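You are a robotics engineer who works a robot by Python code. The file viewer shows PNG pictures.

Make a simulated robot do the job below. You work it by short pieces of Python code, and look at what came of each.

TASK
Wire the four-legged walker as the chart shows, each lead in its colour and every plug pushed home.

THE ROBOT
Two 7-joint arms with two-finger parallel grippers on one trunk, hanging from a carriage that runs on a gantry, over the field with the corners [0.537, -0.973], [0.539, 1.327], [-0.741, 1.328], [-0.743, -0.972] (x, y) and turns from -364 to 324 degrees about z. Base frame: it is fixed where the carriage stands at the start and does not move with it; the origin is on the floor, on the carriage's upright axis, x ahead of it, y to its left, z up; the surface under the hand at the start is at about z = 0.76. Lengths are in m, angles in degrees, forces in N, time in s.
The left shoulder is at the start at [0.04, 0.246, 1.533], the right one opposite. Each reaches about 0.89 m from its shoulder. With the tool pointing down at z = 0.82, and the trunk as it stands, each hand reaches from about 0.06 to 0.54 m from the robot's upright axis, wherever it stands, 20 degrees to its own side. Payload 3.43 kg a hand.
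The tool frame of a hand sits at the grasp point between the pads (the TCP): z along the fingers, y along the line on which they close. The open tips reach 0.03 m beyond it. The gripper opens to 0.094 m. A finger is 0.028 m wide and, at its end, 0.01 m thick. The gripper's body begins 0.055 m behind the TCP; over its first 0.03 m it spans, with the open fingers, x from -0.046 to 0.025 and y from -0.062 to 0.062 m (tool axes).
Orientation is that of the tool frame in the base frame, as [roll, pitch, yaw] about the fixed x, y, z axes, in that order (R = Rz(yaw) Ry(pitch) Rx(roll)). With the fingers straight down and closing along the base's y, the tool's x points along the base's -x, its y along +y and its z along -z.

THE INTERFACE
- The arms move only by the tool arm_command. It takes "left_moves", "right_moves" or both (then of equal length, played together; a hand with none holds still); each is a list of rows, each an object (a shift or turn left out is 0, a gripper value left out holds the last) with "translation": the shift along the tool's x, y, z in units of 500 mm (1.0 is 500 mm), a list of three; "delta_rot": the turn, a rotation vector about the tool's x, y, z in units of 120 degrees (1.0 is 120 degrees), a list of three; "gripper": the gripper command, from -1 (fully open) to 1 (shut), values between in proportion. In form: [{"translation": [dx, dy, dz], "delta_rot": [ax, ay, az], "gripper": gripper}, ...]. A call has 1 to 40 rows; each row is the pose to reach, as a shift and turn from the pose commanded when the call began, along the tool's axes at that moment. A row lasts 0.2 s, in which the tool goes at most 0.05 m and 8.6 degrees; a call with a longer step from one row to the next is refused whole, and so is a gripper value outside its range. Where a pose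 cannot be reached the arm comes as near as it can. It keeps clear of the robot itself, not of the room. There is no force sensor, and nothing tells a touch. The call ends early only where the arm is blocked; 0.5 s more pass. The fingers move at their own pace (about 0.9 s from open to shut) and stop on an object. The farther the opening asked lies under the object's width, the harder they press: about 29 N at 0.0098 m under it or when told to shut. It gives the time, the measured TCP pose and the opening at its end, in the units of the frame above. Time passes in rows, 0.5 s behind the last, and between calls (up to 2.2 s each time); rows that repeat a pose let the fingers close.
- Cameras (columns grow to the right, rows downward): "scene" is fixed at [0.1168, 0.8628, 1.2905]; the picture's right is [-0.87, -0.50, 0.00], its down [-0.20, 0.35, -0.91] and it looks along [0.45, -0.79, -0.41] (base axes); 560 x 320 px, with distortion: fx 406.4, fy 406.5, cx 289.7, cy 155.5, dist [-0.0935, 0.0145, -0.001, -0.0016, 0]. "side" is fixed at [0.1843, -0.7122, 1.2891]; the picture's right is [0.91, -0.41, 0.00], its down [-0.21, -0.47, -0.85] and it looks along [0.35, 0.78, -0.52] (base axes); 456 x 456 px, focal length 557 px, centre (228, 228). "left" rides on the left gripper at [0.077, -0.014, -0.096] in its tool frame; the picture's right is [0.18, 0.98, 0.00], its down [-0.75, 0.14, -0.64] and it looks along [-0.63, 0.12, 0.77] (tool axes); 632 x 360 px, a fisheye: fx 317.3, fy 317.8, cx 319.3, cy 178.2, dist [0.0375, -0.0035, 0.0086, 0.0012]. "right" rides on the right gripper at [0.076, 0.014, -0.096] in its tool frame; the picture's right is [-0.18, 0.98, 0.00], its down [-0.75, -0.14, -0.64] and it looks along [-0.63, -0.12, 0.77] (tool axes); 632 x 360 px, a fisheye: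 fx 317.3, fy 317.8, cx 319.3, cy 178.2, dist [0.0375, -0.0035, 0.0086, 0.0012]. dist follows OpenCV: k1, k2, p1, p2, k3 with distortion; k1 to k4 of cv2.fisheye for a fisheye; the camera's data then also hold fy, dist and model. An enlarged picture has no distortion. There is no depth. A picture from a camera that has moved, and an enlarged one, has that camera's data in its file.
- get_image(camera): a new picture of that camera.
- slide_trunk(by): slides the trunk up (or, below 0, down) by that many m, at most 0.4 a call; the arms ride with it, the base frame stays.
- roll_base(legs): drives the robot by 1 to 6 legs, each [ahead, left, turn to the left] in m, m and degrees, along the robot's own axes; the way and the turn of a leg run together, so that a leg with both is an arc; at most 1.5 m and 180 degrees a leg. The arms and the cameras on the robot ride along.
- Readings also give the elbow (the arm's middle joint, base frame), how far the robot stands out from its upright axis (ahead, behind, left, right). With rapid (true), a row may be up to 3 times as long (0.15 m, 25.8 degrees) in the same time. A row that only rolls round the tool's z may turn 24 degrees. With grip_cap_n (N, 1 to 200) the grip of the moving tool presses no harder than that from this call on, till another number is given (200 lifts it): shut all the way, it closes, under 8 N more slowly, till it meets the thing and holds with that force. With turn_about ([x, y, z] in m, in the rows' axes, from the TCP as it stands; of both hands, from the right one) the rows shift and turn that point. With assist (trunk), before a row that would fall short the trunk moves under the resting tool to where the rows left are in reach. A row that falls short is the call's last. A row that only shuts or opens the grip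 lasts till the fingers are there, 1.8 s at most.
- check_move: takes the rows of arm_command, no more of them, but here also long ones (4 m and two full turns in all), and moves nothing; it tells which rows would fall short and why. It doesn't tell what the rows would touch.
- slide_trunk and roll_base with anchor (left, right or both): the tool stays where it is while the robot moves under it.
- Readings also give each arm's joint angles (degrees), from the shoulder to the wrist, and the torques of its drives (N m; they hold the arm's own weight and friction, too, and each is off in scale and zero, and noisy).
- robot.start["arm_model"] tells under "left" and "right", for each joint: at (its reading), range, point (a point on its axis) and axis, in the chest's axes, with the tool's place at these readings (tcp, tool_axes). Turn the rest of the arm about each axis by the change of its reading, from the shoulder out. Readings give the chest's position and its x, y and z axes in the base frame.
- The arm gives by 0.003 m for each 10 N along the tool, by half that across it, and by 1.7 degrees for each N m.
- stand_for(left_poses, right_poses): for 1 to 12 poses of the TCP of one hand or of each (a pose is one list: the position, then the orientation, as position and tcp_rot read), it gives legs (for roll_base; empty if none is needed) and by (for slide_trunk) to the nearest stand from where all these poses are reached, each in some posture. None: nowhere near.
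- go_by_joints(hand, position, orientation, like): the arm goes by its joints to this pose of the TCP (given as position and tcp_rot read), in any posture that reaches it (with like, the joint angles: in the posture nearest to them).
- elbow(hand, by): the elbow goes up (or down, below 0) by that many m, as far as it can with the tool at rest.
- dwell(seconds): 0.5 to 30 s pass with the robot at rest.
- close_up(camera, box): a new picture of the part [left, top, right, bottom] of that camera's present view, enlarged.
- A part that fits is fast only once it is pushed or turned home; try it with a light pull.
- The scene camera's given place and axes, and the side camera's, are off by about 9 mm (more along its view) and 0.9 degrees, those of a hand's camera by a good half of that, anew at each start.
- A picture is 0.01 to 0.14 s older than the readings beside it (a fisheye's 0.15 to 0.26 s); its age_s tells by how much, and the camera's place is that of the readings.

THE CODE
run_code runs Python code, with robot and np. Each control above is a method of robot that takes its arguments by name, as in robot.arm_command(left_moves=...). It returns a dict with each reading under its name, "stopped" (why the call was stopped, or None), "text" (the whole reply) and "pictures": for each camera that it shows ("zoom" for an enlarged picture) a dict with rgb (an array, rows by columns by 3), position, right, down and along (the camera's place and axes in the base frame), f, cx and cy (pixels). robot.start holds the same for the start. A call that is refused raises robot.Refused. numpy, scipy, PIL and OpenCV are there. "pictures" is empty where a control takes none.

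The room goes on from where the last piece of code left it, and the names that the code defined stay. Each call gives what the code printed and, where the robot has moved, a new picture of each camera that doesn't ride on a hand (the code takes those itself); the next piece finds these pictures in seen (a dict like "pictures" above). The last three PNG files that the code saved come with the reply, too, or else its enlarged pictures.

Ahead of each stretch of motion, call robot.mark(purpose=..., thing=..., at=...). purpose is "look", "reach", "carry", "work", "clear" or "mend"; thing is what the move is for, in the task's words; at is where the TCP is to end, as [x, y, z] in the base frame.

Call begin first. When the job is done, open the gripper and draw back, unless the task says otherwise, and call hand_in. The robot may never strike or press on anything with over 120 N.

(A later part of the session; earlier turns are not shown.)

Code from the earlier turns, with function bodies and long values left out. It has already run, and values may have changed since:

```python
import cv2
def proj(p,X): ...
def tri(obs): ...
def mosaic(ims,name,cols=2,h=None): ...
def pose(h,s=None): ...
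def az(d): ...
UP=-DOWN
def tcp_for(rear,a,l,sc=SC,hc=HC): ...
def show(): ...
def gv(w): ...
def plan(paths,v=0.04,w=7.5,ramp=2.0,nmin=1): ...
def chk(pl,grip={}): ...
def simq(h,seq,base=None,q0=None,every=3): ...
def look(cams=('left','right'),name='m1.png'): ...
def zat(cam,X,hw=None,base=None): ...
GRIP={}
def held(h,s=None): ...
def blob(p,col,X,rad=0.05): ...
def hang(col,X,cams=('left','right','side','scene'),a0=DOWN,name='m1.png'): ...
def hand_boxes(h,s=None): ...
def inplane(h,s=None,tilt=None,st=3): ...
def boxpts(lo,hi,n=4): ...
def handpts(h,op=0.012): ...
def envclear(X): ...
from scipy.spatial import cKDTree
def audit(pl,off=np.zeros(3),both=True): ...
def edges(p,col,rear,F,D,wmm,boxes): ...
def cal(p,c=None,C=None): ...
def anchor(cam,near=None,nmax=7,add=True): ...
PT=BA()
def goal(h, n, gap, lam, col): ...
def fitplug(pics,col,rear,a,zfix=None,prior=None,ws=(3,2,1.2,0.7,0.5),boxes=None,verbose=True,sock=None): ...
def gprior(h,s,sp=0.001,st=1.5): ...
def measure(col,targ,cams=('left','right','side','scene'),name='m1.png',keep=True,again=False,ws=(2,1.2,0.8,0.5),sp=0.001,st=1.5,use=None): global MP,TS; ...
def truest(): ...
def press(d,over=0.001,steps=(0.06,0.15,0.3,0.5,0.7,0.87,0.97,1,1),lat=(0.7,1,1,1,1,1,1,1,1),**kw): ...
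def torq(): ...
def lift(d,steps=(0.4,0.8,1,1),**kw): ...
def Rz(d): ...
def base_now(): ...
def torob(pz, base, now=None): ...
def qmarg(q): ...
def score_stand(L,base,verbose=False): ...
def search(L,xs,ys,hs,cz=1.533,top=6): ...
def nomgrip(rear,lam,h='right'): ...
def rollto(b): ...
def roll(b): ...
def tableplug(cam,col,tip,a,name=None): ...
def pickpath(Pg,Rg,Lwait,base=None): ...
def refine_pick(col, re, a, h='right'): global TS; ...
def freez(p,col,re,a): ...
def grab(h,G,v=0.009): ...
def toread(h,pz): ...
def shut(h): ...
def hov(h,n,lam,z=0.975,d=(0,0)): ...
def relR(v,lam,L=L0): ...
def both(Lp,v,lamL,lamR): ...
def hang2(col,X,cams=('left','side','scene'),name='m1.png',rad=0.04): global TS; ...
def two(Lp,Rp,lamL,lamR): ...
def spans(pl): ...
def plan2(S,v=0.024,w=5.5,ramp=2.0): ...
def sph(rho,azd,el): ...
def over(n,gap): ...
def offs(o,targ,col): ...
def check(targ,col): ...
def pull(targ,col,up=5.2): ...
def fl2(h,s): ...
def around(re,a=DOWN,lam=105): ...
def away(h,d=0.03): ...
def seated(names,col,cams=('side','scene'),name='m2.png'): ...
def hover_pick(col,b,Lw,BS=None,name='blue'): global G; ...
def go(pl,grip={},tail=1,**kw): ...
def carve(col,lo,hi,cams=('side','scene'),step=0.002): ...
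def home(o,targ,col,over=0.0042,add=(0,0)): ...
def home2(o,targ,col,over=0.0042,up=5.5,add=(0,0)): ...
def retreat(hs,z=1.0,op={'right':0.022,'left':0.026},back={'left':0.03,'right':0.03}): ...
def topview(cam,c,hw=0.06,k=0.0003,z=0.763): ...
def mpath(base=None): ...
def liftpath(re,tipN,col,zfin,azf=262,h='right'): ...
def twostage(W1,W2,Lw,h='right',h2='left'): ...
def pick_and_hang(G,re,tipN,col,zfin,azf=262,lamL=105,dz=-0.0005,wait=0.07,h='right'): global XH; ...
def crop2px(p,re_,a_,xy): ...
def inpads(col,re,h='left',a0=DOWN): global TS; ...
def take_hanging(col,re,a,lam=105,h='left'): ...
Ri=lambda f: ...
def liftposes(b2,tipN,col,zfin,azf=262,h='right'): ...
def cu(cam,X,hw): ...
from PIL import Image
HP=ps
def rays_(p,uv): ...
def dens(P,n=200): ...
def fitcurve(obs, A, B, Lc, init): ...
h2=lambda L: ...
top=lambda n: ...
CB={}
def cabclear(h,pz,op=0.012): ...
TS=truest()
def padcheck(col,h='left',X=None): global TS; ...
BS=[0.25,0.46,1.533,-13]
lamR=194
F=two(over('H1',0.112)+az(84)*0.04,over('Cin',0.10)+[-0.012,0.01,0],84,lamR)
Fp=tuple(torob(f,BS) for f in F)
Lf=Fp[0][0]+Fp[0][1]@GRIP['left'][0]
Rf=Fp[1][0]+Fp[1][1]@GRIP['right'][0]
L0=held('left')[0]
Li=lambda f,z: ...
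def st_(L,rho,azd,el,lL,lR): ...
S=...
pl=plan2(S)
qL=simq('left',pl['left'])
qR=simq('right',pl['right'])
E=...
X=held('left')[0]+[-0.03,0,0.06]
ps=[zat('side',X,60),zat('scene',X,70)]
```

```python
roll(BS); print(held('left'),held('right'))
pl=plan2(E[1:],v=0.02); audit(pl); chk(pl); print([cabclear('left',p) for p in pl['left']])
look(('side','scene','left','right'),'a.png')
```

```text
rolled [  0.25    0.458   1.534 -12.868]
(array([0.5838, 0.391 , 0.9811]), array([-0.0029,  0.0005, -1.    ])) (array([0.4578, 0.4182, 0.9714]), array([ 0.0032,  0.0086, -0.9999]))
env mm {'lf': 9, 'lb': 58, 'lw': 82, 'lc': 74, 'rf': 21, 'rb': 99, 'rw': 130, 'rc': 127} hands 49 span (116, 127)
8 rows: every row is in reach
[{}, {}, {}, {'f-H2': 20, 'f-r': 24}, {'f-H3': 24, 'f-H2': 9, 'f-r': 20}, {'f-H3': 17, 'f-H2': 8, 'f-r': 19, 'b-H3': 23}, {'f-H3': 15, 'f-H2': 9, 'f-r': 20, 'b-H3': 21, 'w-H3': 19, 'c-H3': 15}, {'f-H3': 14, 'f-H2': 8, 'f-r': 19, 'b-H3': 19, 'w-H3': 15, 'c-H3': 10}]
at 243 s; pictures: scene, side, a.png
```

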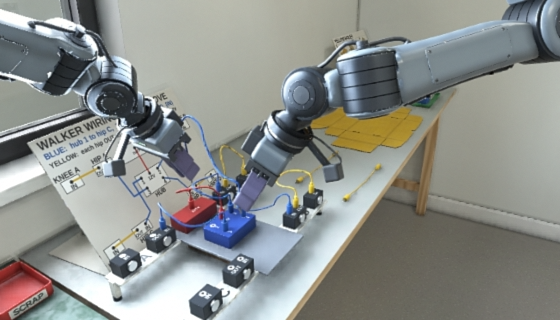

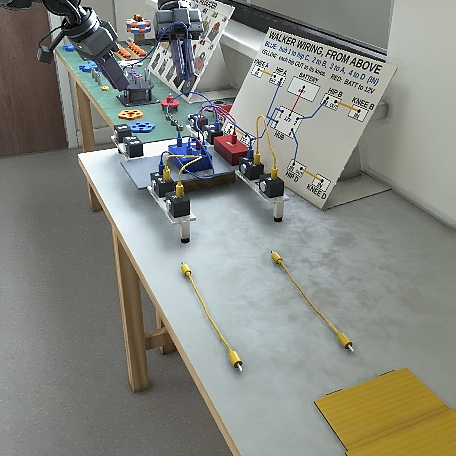

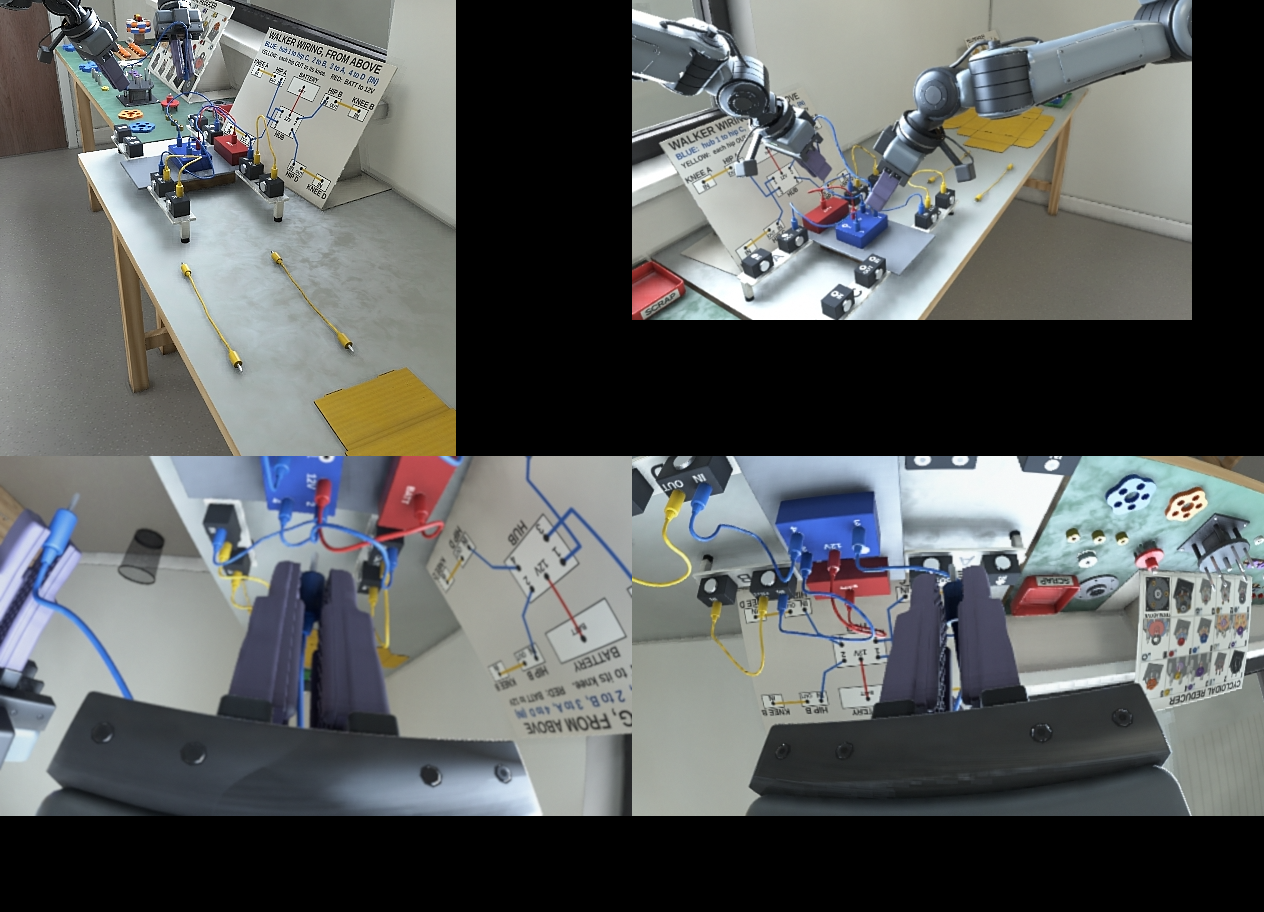

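```python
E2=E[1:3]+[two(over('H1',0.007),over('Cin',0.006),84,lamR)]
print(go(plan2(E2,v=0.02))); T={'left':'H1','right':'Cin'}
o=measure('b',T,sp=0.0015,st=2,ws=(3,2,1.2,0.8,0.5))
```

```text
left miss mm [0.7 0.3 1. ] deg [ 0.03  0.16 -0.11] open 0.0109
right miss mm [ 0.8  0.7 -0.4] deg [ 0.12  0.24 -0.2 ] open 0.0108
True
left ['H1'] rot [-0.01  0.04  0.01] shift [ 0.78 -0.02 -0.02] res px 0.0
right ['Cin', 'Cout', 'CK', 'H1', 'AK'] rot [-0.09  0.08  0.03] shift [-0.45 -1.1  -0.03] res px 0.3
fit b rear [0.5808 0.3552 0.8795] a [ 0.0005 -0.0183 -0.9998] n [14, 18, 38, 0] medres 0.74 sd [0.07 0.1  0.04] [0.4 0.8]
left grip [-6.84  0.01 20.54] tilt 32.6 0.4
   H1 tip off mm [ 0.21  2.97 10.23] front gap 24.22 tilt [ 0. -1.]
fit b rear [0.4696 0.4097 0.8752] a [ 0.0051  0.0121 -0.9999] n [47, 23, 7, 3] medres 1.06 sd [0.07 0.05 0.04] [0.9 0.4]
right grip [-10.96   0.3   21.53] tilt 29.4 0.4
   Cin tip off mm [-0.78  0.47  5.89] front gap 19.89 tilt [0.3 0.7]
at 245 s; pictures: scene, side, m1.png
```

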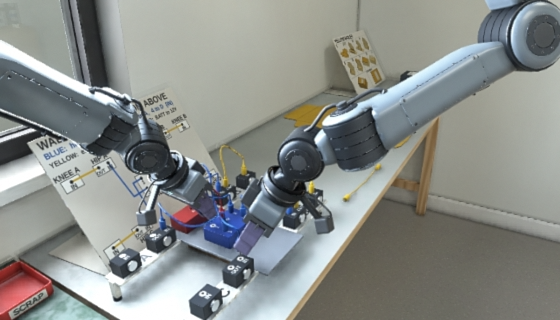

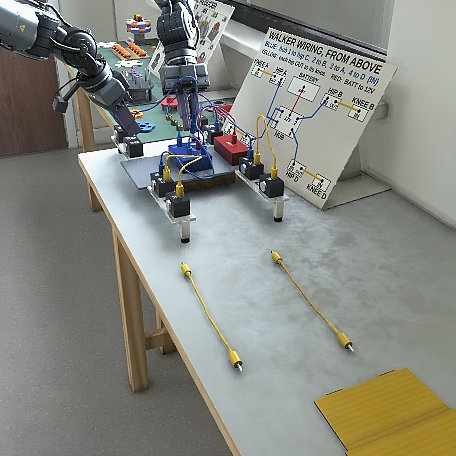

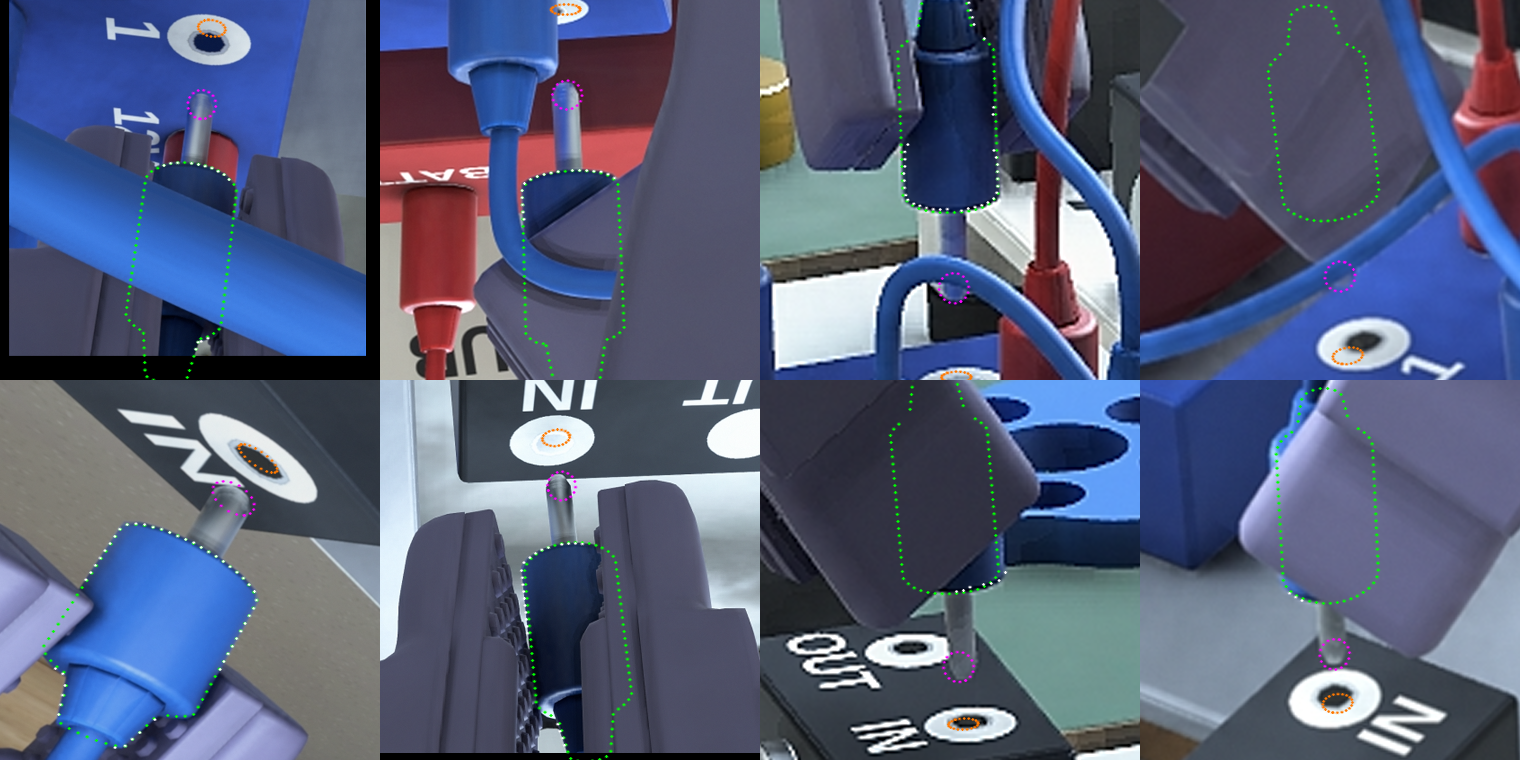

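```python
print(proj(cal(HP[1]),PT['H1'])*2+0.5,'seen (645,427)', proj(cal(HP[0]),PT['H1'])*2+0.5,'seen (460,673)')
X,res=tri([(cal(HP[1]),h2((645,427))),(cal(HP[0]),h2((460,673)))]); print(X,res)
seated(['H3','12V','H2','H4','BATT','Ain'],'brbbrb')
```

```text
[644.9116 427.2018] seen (645,427) [460.1291 675.2269] seen (460,673)
[0.5805 0.3518 0.8356] [0.0002 0.0002]
at 245 s; pictures: m2.png
```

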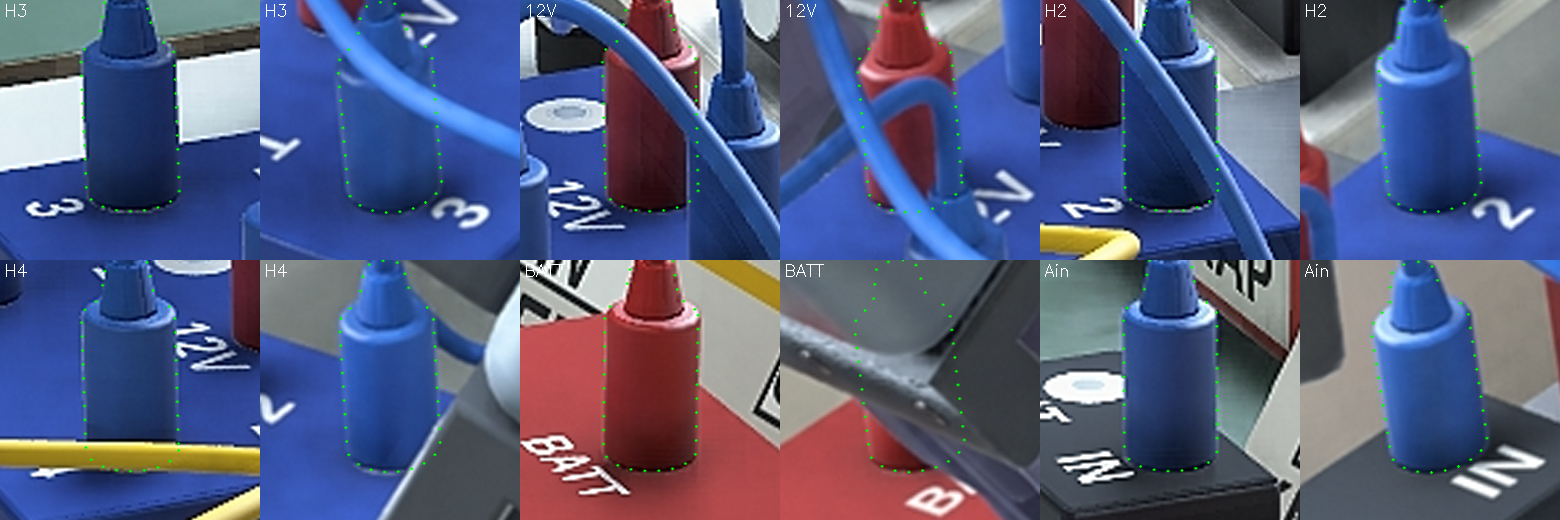

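```python
o2=home2(o,T,'b')
```

```text
{'left': array([ 0.21,  3.05, 24.22]), 'right': array([-0.8 ,  0.42, 19.89])}
left miss mm [-0.8  1.4  4.4] deg [-0.2   0.02 -0.1 ] open 0.0108
right miss mm [-0.6  0.   4.5] deg [ 0.11 -0.08  0.05] open 0.0108
left [9.93, 0.31, 3.75, 1.96, 0.13, -0.45, 0.03]
right [-0.54, -2.63, -0.33, 5.24, -0.01, 0.18, 0.06]
left ['Aout'] rot [-0.01  0.02  0.02] shift [0.65 0.2  0.57] res px 0.0
right ['Cout', 'CK', 'AK'] rot [ 0.03 -0.01  0.08] shift [-1.08 -0.17 -0.24] res px 0.1
fit b rear [0.5795 0.3522 0.855 ] a [-0.0047  0.0015 -1.    ] n [6, 0, 19, 0] medres 0.53 sd [0.08 0.37 0.41] [0.6 1.7]
   H1 tip off mm [ -1.21   0.63 -14.22] front gap -0.23 tilt [-0.3  0.1]
fit b rear [0.4687 0.4095 0.8554] a [ 0.0322  0.0276 -0.9991] n [49, 32, 4, 0] medres 1.14 sd [0.08 0.05 0.05] [0.7 0.3]
   Cin tip off mm [ -0.76   0.73 -13.89] front gap 0.1 tilt [1.8 1.6]
left in hand [-6.72 -0.05 21.12] gap by hand 0.33
right in hand [-9.83  0.42 20.75] gap by hand -0.03
left miss mm [ 0.  -0.2 -5.5] deg [ 0.1  -0.01  0.1 ] open 0.0109
right miss mm [ 0.4 -0.1 -5.2] deg [0.01 0.31 0.15] open 0.0108
left [12.2, -1.37, 6.22, 4.48, 0.42, 0.46, -0.07]
right [1.76, -4.16, -0.05, 9.08, 0.55, 0.92, 0.06]
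left ['Aout'] rot [0.   0.03 0.02] shift [0.64 0.53 0.36] res px 0.0
right ['Cout', 'CK'] rot [-0.05 -0.03  0.21] shift [-0.08 -1.29  0.91] res px 0.2
fit b rear [0.5797 0.3524 0.855 ] a [-0.0032  0.0162 -0.9999] n [6, 0, 24, 0] medres 0.76 sd [0.1  0.39 0.39] [0.6 1.7]
   H1 tip off mm [ -0.94   1.41 -14.23] front gap -0.23 tilt [-0.2  0.9]
fit b rear [0.4695 0.4094 0.8558] a [-0.006   0.0098 -0.9999] n [49, 32, 4, 0] medres 0.89 sd [0.05 0.03 0.04] [0.7 0.3]
   Cin tip off mm [ -1.31   0.08 -13.44] front gap 0.55 tilt [-0.3  0.6]
left in hand [-6.21  0.04 20.97] gap by hand 0.48
right in hand [-10.39   0.29  20.58] gap by hand 0.01
at 249 s; pictures: scene, side, m1.png
```

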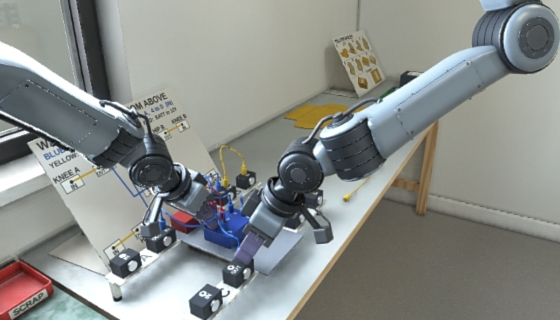

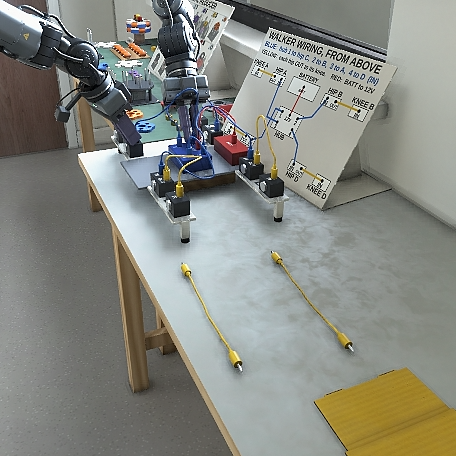

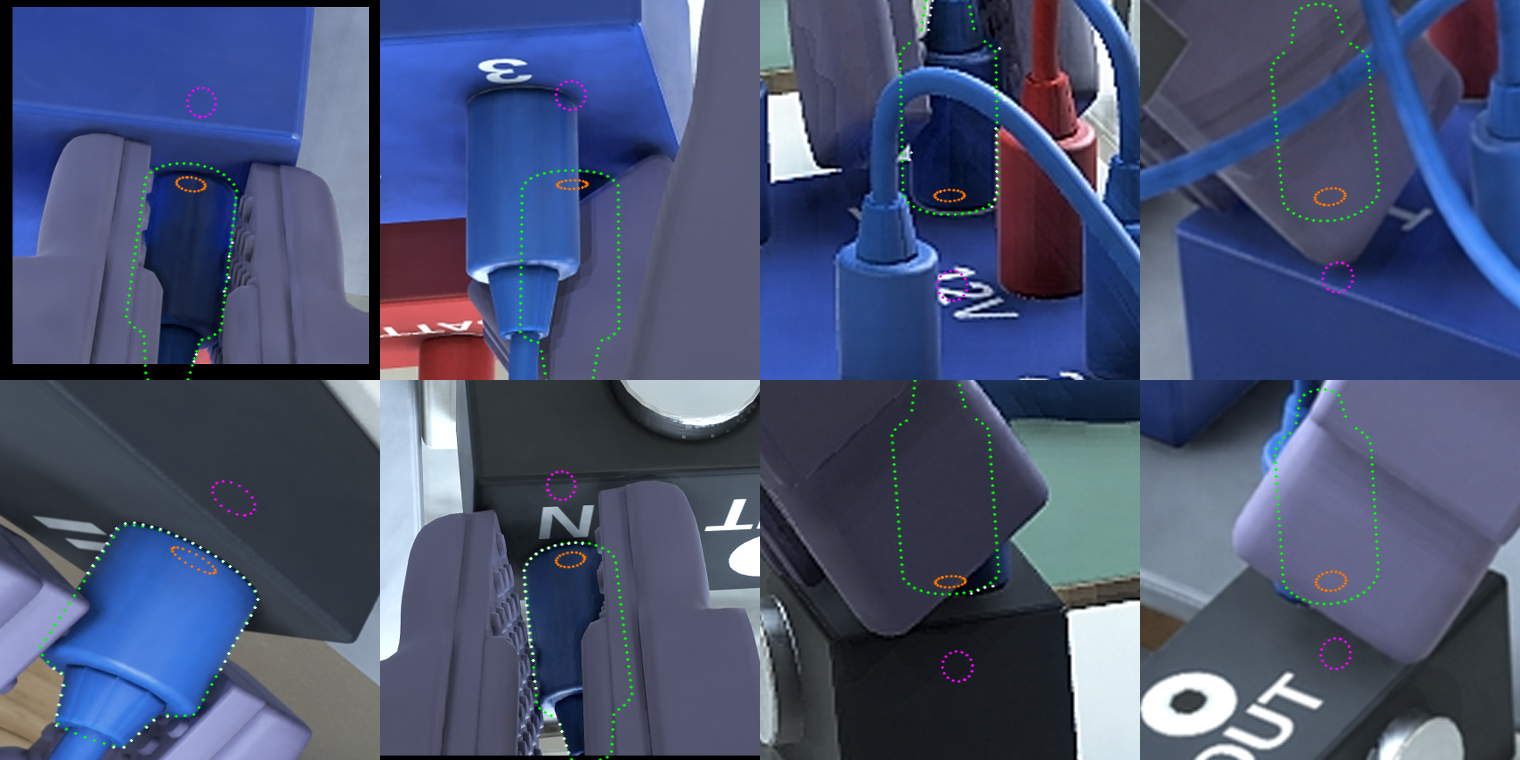

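```python
def foot(n,cam,half=0.011,sz=420,gam=0.7):
    p=zat(cam,PT[n]+[0,0,0.004]); 
    if p is None: return np.zeros((4,4,3))
    q=cal(p); u=proj(q,PT[n]+[0,0,0.003]); k=sz/2/(half*q['f']/((PT[n]-q['position'])@q['along']))
    im=cv2.warpAffine(np.asarray(p['rgb']).astype(np.uint8),np.array([[k,0,sz/2-k*u[0]],[0,k,sz/2-k*u[1]]]),(sz,sz),flags=cv2.INTER_CUBIC)
    im=(255*(im/255.)**gam).astype(np.uint8); cv2.putText(im,n+' '+cam,(4,18),0,0.6,(255,255,0),1); return im
look(('side','scene','left','right'),None)
mosaic([foot('Cin','left'),foot('Cin','right'),foot('Cin','scene'),foot('H1','left'),foot('H1','right'),foot('H1','side')],'m1.png',cols=3)
```

```text
at 249 s; pictures: m1.png
```

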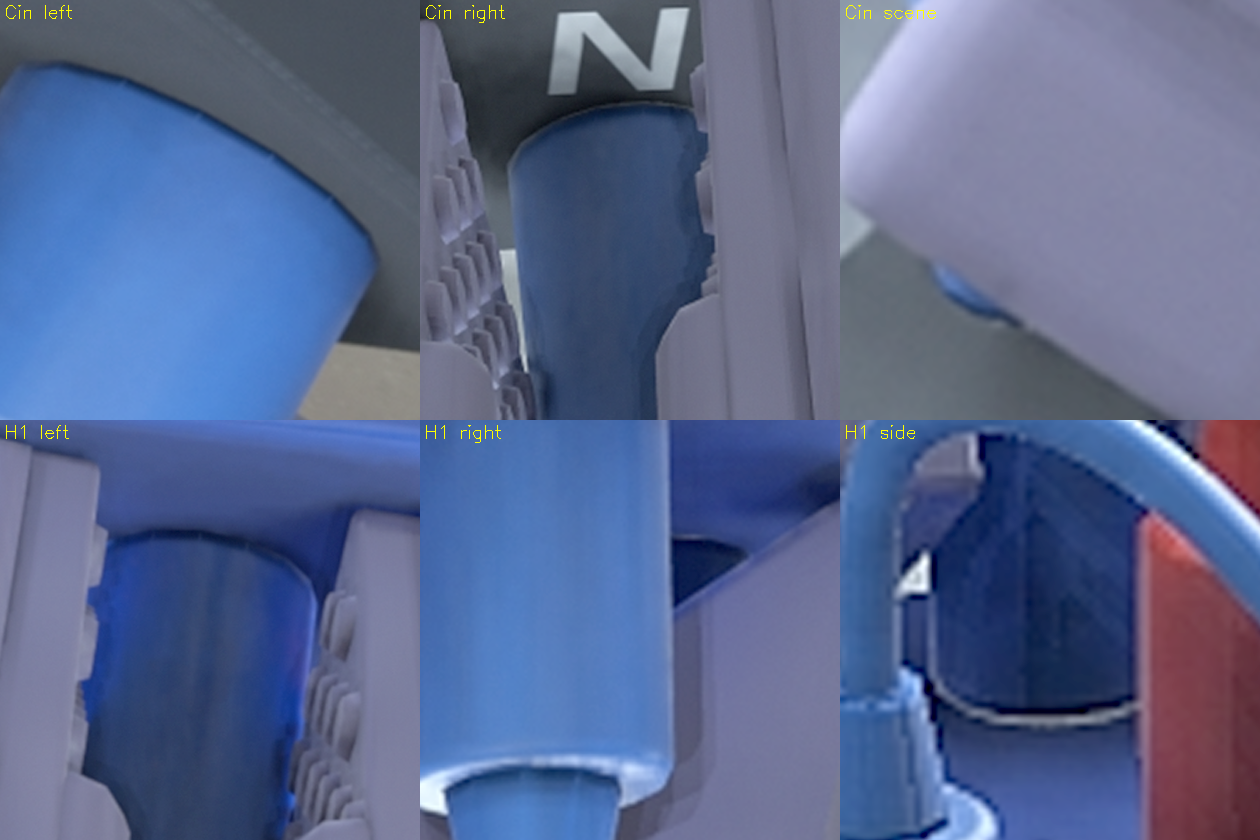

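```python
PL_,RL_=pose('left'); PR_,RR_=pose('right')
ll=az(84); lr=az(194)
WL=[(PL_+ll*0.022+UP*0.03,RL_),(PL_+ll*0.04+UP*0.08,RL_),(PL_+ll*0.05+UP*0.155,Rz(6)@RL_)]
WR=[(PR_+lr*0.024+UP*0.035,RR_),(PR_+lr*0.04+UP*0.08+[0,-0.01,0],Rz(6)@RR_),(PR_+lr*0.03+UP*0.135+[0,-0.07,0],Rz(30)@RR_)]
pl=plan({'left':WL,'right':WR},v=0.032,ramp=2.5)
for h in pl: pl[h]=[pose(h)]+pl[h]
n=len(pl['left']); g={'left':[gv(0.0165)]*5+[gv(0.026)]*(n-5),'right':[gv(0.019)]*4+[gv(0.022)]*(n-4)}
audit(pl,both=False); r=chk(pl,g); simq('right',pl['right'])
if 'every row' in r['text']:
    robot.mark(purpose='clear',thing='blue lead at hub 1 and hip C IN',at=WR[-1][0].tolist())
    print(go(pl,g,tail=0)); show()
    look(('side','scene','left','right'),'a.png'); seated(['H1','Cin','H3','Ain','12V','H2'],'bbbbrb')
```

```text
env mm {'lf': 0, 'lb': 36, 'lw': 63, 'lc': 56, 'rf': 0, 'rb': 69, 'rw': 97, 'rc': 109} hands 46 span 
10 rows: every row is in reach
0 [-20.  14. -55.  88.  26. -35.   6.] 37 0.0
3 [-16.  24. -68.  99.  34. -42.  11.] 45 0.0
6 [-10.  41. -71. 119.  19. -49.  15.] 25 0.0
9 [ -2.  51. -69. 123.  -5. -46.  27.] 21 0.0
left miss mm [-0.4 -0.1  0.7] deg [ 0.   -0.08  0.26] open 0.0258
right miss mm [-1.3  0.1  1.6] deg [-0.5  -0.48 -0.3 ] open 0.0221
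True
left [0.5872 0.4196 1.0236] [-179.9, 33.8, 90.2] open 0.0258 q [39.6, 41.1, -85.4, 107.2, -33.9, -25.3, 48.6]
right [0.4209 0.3275 1.0062] [-179.6, 29.6, -136.1] open 0.0221 q [-27.1, 39.2, -39.7, 123.7, -12.6, -47.2, 10.2]
t 251.6 base [0.2496, 0.4579, -13.1] chest [0.2502, 0.4586, 1.5342]
at 252 s; pictures: scene, side, a.png, m2.png
```

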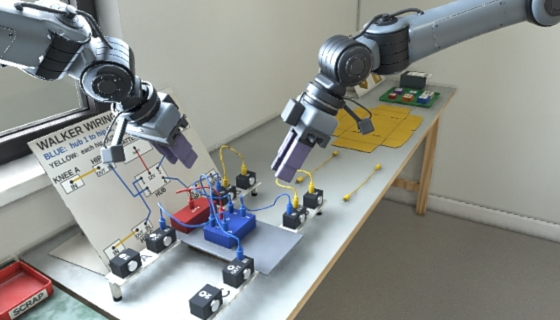

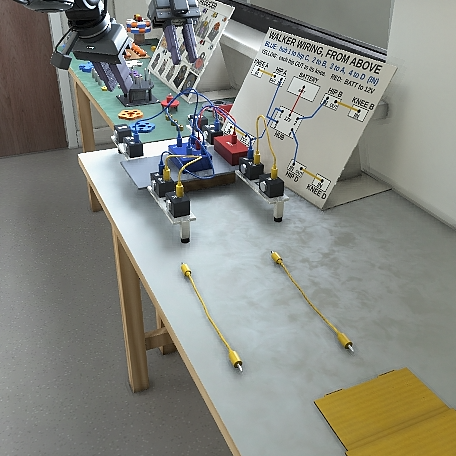

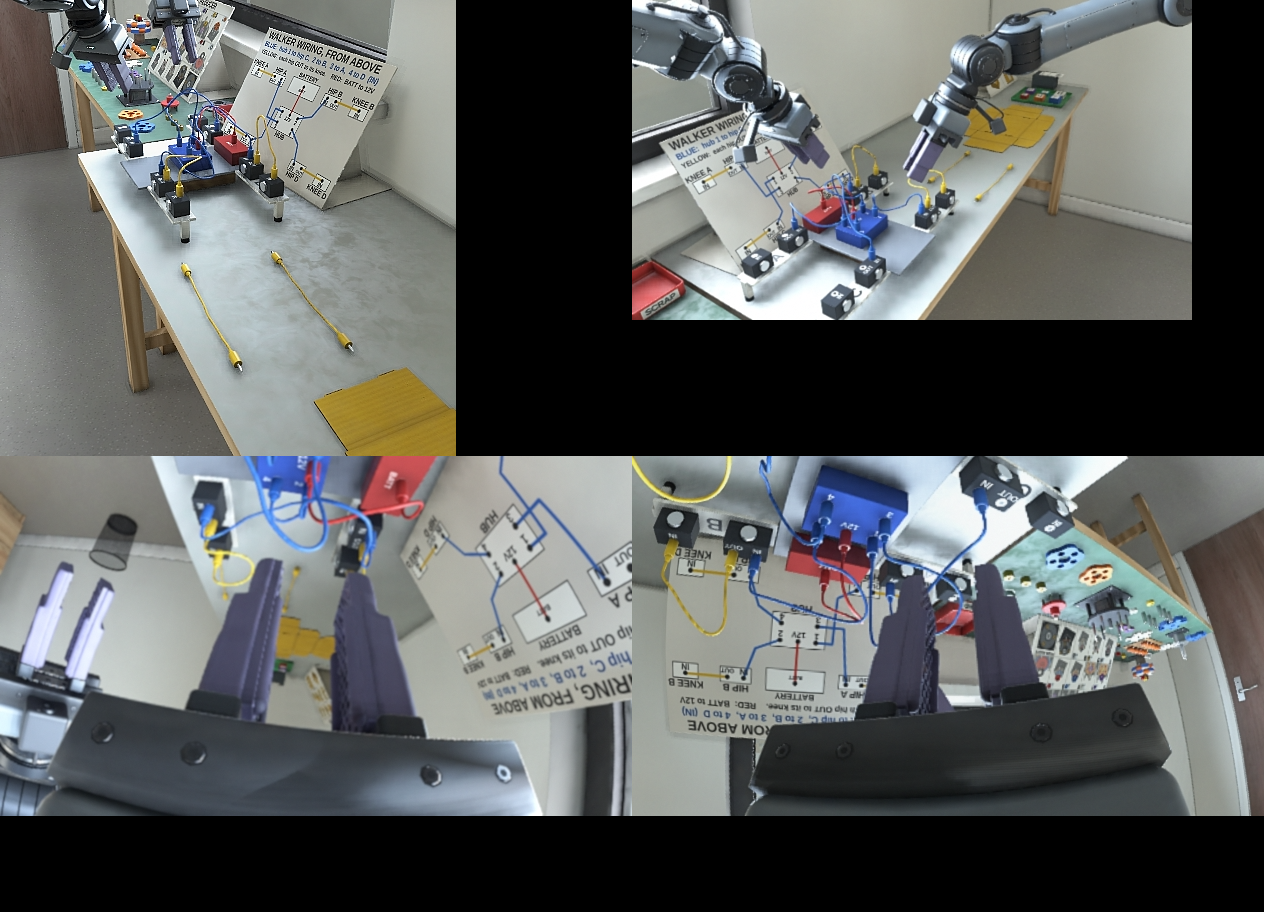

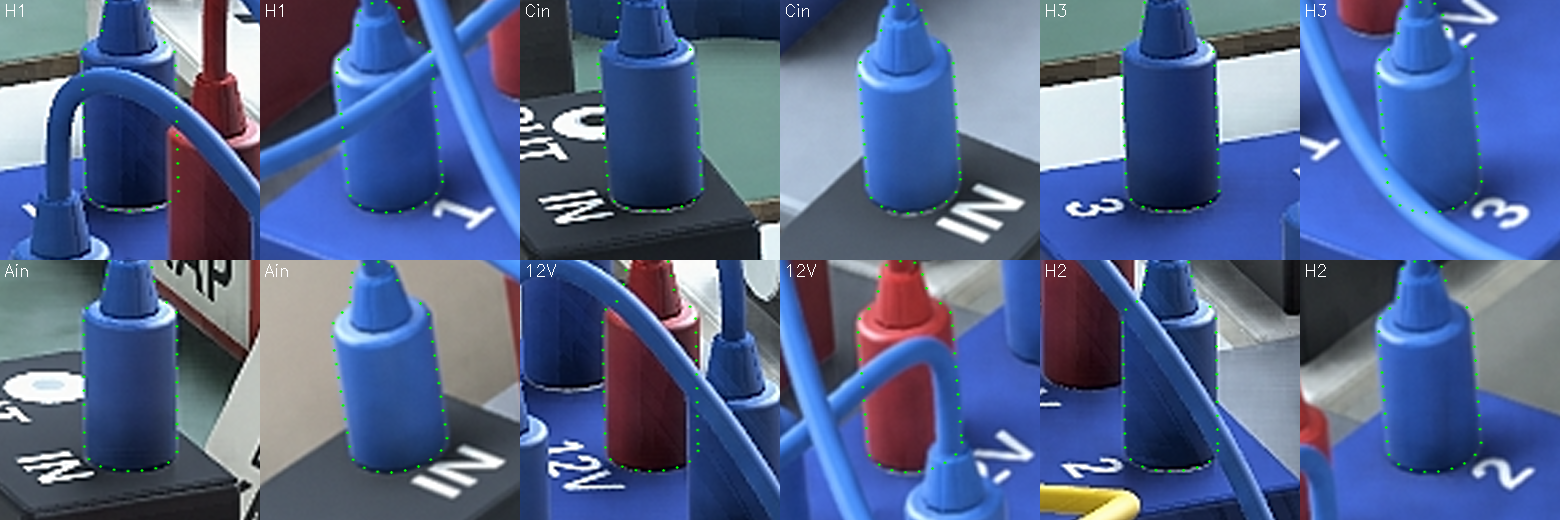

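```python
b=tableplug('side','y',(0.572,-0.2665),az(267)); bn=tableplug('side','y',(0.588,-0.004),az(88))
mosaic(b[2]+bn[2],'m1.png',cols=2)
ps=[zat('side',np.array([0.565,0.39,0.885]),55),zat('scene',np.array([0.575,0.40,0.875]),75)]
for p,nm in zip(ps,('a.png','b.png')):
    im=np.asarray(p['rgb']).astype(np.uint8); im=cv2.resize(im,None,fx=2,fy=2,interpolation=cv2.INTER_CUBIC).copy()
    for v in CB['H3']: cv2.circle(im,tuple(int(x) for x in np.round(proj(cal(p),v)*2+0.5)),2,(0,255,0),-1)
    Image.fromarray(im).save(nm)
HP=ps
```

```text
fit y rear [ 0.574  -0.2349  0.7663] a [-0.0503 -0.9987 -0.    ] n [67] medres 0.23 sd [0.05 0.1  0.02] [0.4 0.1]
fit y rear [ 0.5854 -0.0341  0.7663] a [0.0649 0.9979 0.0001] n [67] medres 0.39 sd [0.06 0.13 0.02] [0.5 0.1]
at 252 s; pictures: m1.png, a.png, b.png
```

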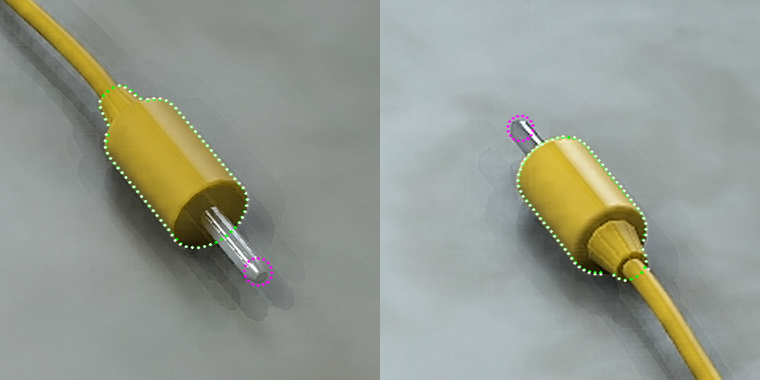

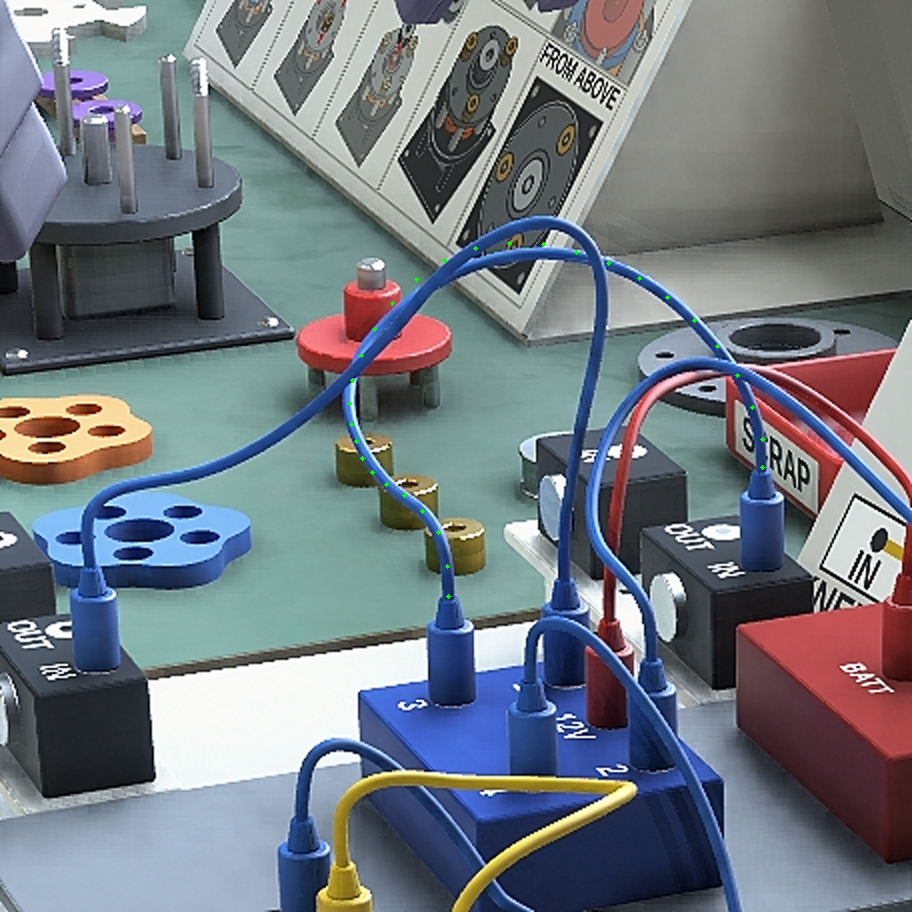

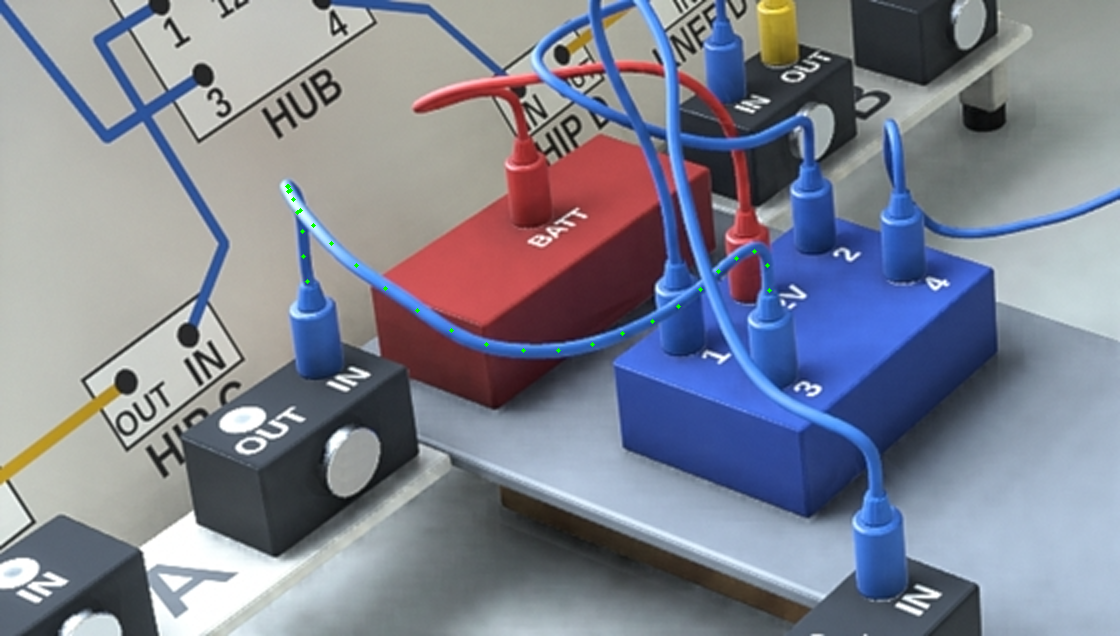

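```python
CB['H3']=fitcurve([(HP[0],h2([(448,580),(438,530),(400,490),(360,440),(349,400),(372,345),(410,300),(450,275),(500,259),(570,254),(640,278),(700,325),(745,385),(762,450)])),
 (HP[1],h2([(768,270),(755,248),(725,268),(680,305),(620,336),(550,351),(480,343),(415,310),(350,262),(305,215),(288,187),(304,240)]))],top('H3'),top('Ain'),0.264,CB['H3'][3:-3:4])
CB['H1']=fitcurve([(HP[0],h2([(564,560),(572,480),(590,380),(602,290),(588,240),(545,222),(490,242),(420,300),(350,372),(290,428),(220,463),(140,483),(95,505),(89,550)])),
 (HP[1],h2([(672,240),(660,180),(632,110),(605,50),(596,5),(645,10),(668,60),(673,130),(688,220),(712,300),(750,372),(800,410),(855,435),(876,480)]))],top('H1'),top('Cin'),0.264,
 [[0.582,0.345,0.90],[0.575,0.32,0.95],[0.54,0.35,0.94],[0.51,0.39,0.90],[0.48,0.405,0.885]])
for k in('H3','H1'): print(k,CB[k][::2].round(3).tolist())
def hh(A,B):
    Q=[np.vstack([pz[0]+v@pz[1].T for v in handpts(h).values()]) for h,pz in(('left',A),('right',B))]; return int(cKDTree(Q[0]).query(Q[1])[0].min()*1000)
def ec(h,pz): return {k:int(envclear(pz[0]+v@pz[1].T).min()*1000) for k,v in handpts(h).items()}
for lR in(150,160,170,180):
    B=nomgrip(over('Aout',-0.012),lR,'right'); print(lR,cabclear('right',B),ec('right',B),[ (lL,hh(nomgrip(over('AK',-0.012),lL,'left'),B)) for lL in(50,56,62,70,80)])
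for lL in(45,50,56,62,70): print(lL,ec('left',nomgrip(over('AK',-0.012),lL,'left')))
```

```text
cost 9.4
cost 15.2
H3 [[0.549, 0.352, 0.863], [0.548, 0.356, 0.879], [0.544, 0.372, 0.885], [0.543, 0.391, 0.884], [0.546, 0.409, 0.884], [0.549, 0.426, 0.888], [0.556, 0.442, 0.895], [0.569, 0.451, 0.904], [0.585, 0.454, 0.912], [0.603, 0.45, 0.917], [0.62, 0.443, 0.918], [0.634, 0.433, 0.913], [0.646, 0.422, 0.903], [0.655, 0.412, 0.889], [0.661, 0.41, 0.871]]
H1 [[0.581, 0.352, 0.863], [0.582, 0.352, 0.88], [0.586, 0.353, 0.899], [0.591, 0.356, 0.917], [0.595, 0.357, 0.935], [0.59, 0.357, 0.951], [0.574, 0.363, 0.952], [0.561, 0.371, 0.943], [0.552, 0.38, 0.929], [0.542, 0.389, 0.916], [0.532, 0.397, 0.903], [0.519, 0.404, 0.891], [0.503, 0.411, 0.885], [0.485, 0.412, 0.882], [0.471, 0.41, 0.871]]
150 {'f-H3': 0, 'b-H3': 4} {'f': 2, 'b': 70, 'w': 96, 'c': 72} [(50, 7), (56, 9), (62, 8), (70, 7), (80, 6)]
160 {'f-H3': 0, 'b-H3': 10, 'w-H3': 21} {'f': 2, 'b': 62, 'w': 93, 'c': 66} [(50, 6), (56, 7), (62, 9), (70, 12), (80, 9)]
170 {'f-H3': 0, 'b-H3': 17, 'b-H1': 18, 'w-H3': 23, 'w-H1': 24, 'c-H3': 18} {'f': 2, 'b': 53, 'w': 79, 'c': 62} [(50, 16), (56, 17), (62, 18), (70, 19), (80, 15)]
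180 {'f-H3': 0, 'b-H3': 5, 'b-H2': 19, 'b-r': 18, 'b-H1': 18, 'w-H3': 21, 'w-H1': 13, 'c-H3': 18, 'c-H1': 23} {'f': 2, 'b': 46, 'w': 68, 'c': 48} [(50, 27), (56, 27), (62, 26), (70, 24), (80, 22)]
45 {'f': 2, 'b': 28, 'w': 24, 'c': 109}
50 {'f': 2, 'b': 28, 'w': 26, 'c': 109}
56 {'f': 2, 'b': 29, 'w': 52, 'c': 108}
62 {'f': 2, 'b': 30, 'w': 54, 'c': 108}
70 {'f': 2, 'b': 33, 'w': 77, 'c': 108}
at 252 s; pictures: none, as the robot has not moved
```

```python
b2=(b[0],b[1]); tipN=bn[0]+bn[1]*0.034
Pg,Rg=tcp_for(*b2,UP,0.005,-0.0055)
W,XHp=liftposes(b2,tipN,'y',1.045)
L=[('right',(Pg,Rg))]+[('right',w) for w in W]+[('left',nomgrip(XHp,105,'left')),('left',nomgrip(XHp+[0,0,0.015]+az(105)*0.07,105,'left'))]
out=search(L,[0.28,0.32,0.36],[0.10,0.15,0.20],[4,-4,-13,-20],top=12)
```

```text
[(19, 0.36, 0.2, -13), (18, 0.36, 0.15, -4), (18, 0.36, 0.15, -13), (18, 0.32, 0.15, 4), (17, 0.36, 0.2, -4), (17, 0.36, 0.1, -4), (17, 0.32, 0.15, -4), (17, 0.32, 0.1, 4), (16, 0.32, 0.2, -4), (15, 0.28, 0.15, 4), (14, 0.36, 0.15, 4), (13, 0.36, 0.2, 4)]
at 252 s; pictures: none, as the robot has not moved
```

```python
BS=[0.35,0.17,1.533,-10]; print(score_stand(L,BS,True))
def sweep(BS,n=12):
    now=base_now(); m={}
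    for f in np.linspace(0,1,n):
        bs=now+(np.array(BS)-now)*f; Q=Rz(bs[3]-now[3])
        for h in('left','right'):
            P,R=pose(h); pz=(np.r_[bs[:2],now[2]]+Q@(P-now[:3]),Q@R)
            for k,v in ec(h,pz).items(): m[h[0]+k]=min(m.get(h[0]+k,999),v)
            for k,v in cabclear(h,pz,0.026).items(): m[h[0]+k]=min(m.get(h[0]+k,999),v)
    print(m)
sweep(BS)
Lw=nomgrip(np.array([0.58,0.20,1.005]),108,'left')
bb=hover_pick('y',b2,Lw,BS,'yellow'); show()
```

```text
right [ 19.  10. -87.  29.  -6. -79. -16.] 19
   right [ 19.  22. -83.  53. -15. -87. -10.] 25
   right [  4.  41. -47.  89. -45. -63.  -4.] 39
   right [  4.  50. -48.  95. -49. -21.   4.] 35
   right [  3.  47. -48.  95. -47. -16.   4.] 37
   right [  7.  60. -43. 121. -57. -17.  27.] 23
   left [  8.  12. -72.  84. -10. -45.  18.] 25
   left [  4.  23. -71.  97.  -9. -46.  18.] 36
19.434729212543427
{'lf': 127, 'lb': 149, 'lw': 166, 'lc': 170, 'rf': 110, 'rb': 178, 'rw': 196, 'rc': 182}
17 rows: every row is in reach
rolled [ 0.348  0.171  1.535 -9.869]
env mm {'lf': 126, 'lb': 150, 'lw': 168, 'lc': 172, 'rf': 19, 'rb': 34, 'rw': 50, 'rc': 138} hands 123 span 
right miss mm [-1.2  1.7 -0.5] deg [ 0.21  0.29 -0.03] open 0.0221
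left miss mm [0.1 2.4 0.6] deg [-0.1  -0.03 -0.3 ] open 0.0258
fit y rear [ 0.574  -0.2331  0.7661] a [-0.0544 -0.9985  0.0001] n [77] medres 0.93 sd [0.03 0.05 0.02] [0.2 0.1]
dz -0.22 move [  1.6   0.8 -19.3]
size says z higher by 1.89
vs side camera [ 0.   1.8 -0.2]
left [0.575  0.2182 1.0194] [180.0, 30.1, 107.7] open 0.0258 q [24.2, 53.3, -92.4, 124.4, -8.2, -44.2, 41.4]
right [ 0.5735 -0.2194  0.807 ] [179.4, -59.8, -92.4] open 0.0221 q [21.6, 14.6, -86.8, 38.8, -25.6, -83.2, 0.8]
t 258.9 base [0.3504, 0.1693, -9.6] chest [0.3485, 0.1709, 1.5354]
at 259 s; pictures: scene, side, m1.png
```

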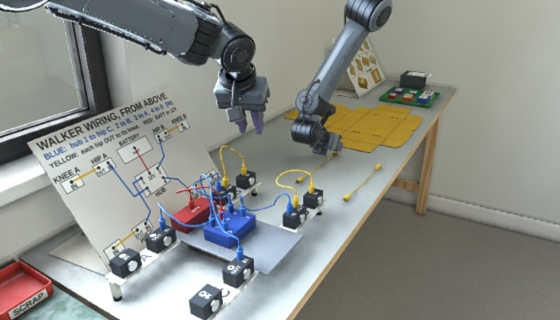

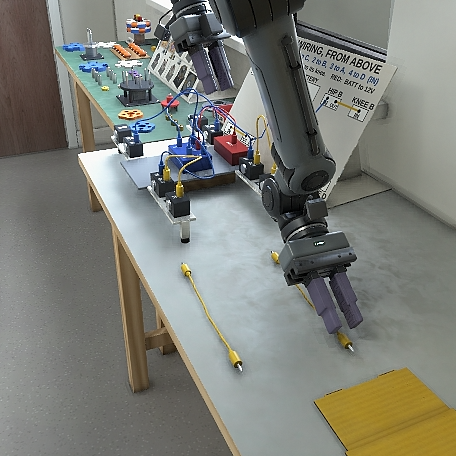

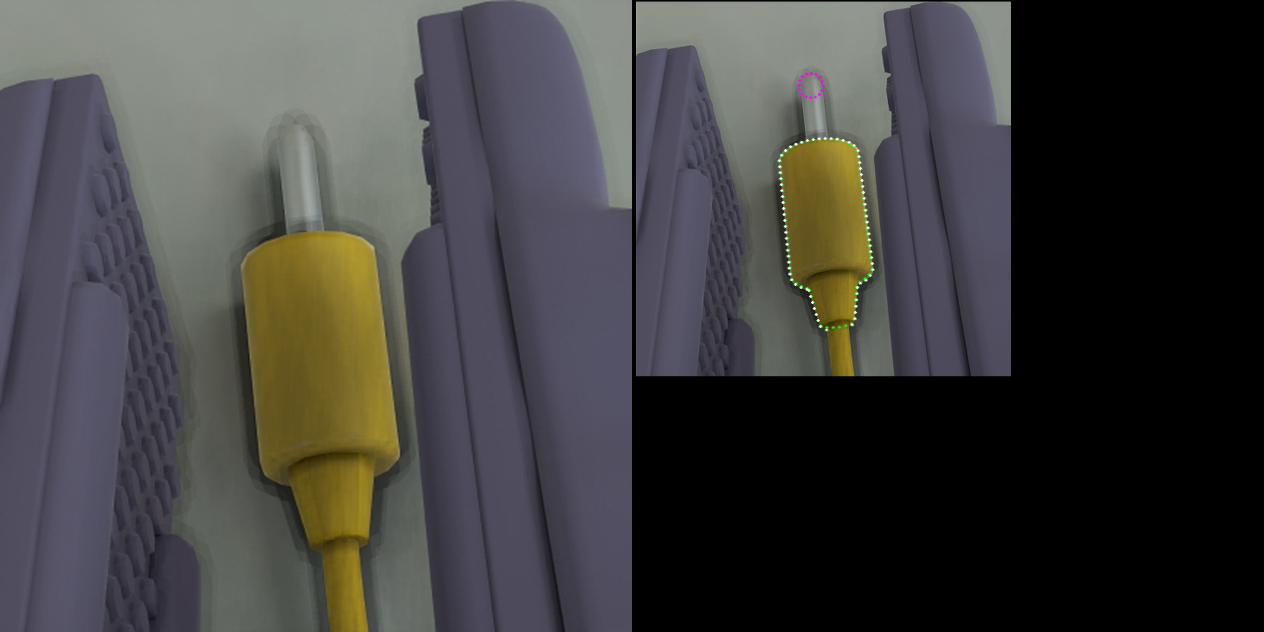

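```python
look(('side','scene'),None); Pt,Rt=pose('right',TS); Pm,Rm=pose('right'); print(Pt-Pm)
out=[]
for c in('side','scene'):
    p=zat(c,Pt+Rt[:,2]*0.025); im=cv2.resize(np.asarray(p['rgb']).astype(np.uint8),None,fx=1.6,fy=1.6,interpolation=cv2.INTER_CUBIC).copy(); q=cal(p)
    for sy in(-0.011,0.011):
        cc=np.array([[-0.0137,sy,0.0],[-0.0137,sy,0.0297],[0.0137,sy,0.0297],[0.0137,sy,0.0]])
        uv=np.array([proj(q,Pt+Rt@v) for v in cc])*1.6+0.3; cv2.polylines(im,[np.round(uv*16).astype(np.int32)],False,(255,255,0),1,cv2.LINE_AA,4)
    out.append(im)
mosaic(out,'m1.png')
```

```text
[-0.0003 -0.0007 -0.0004]
at 259 s; pictures: m1.png
```

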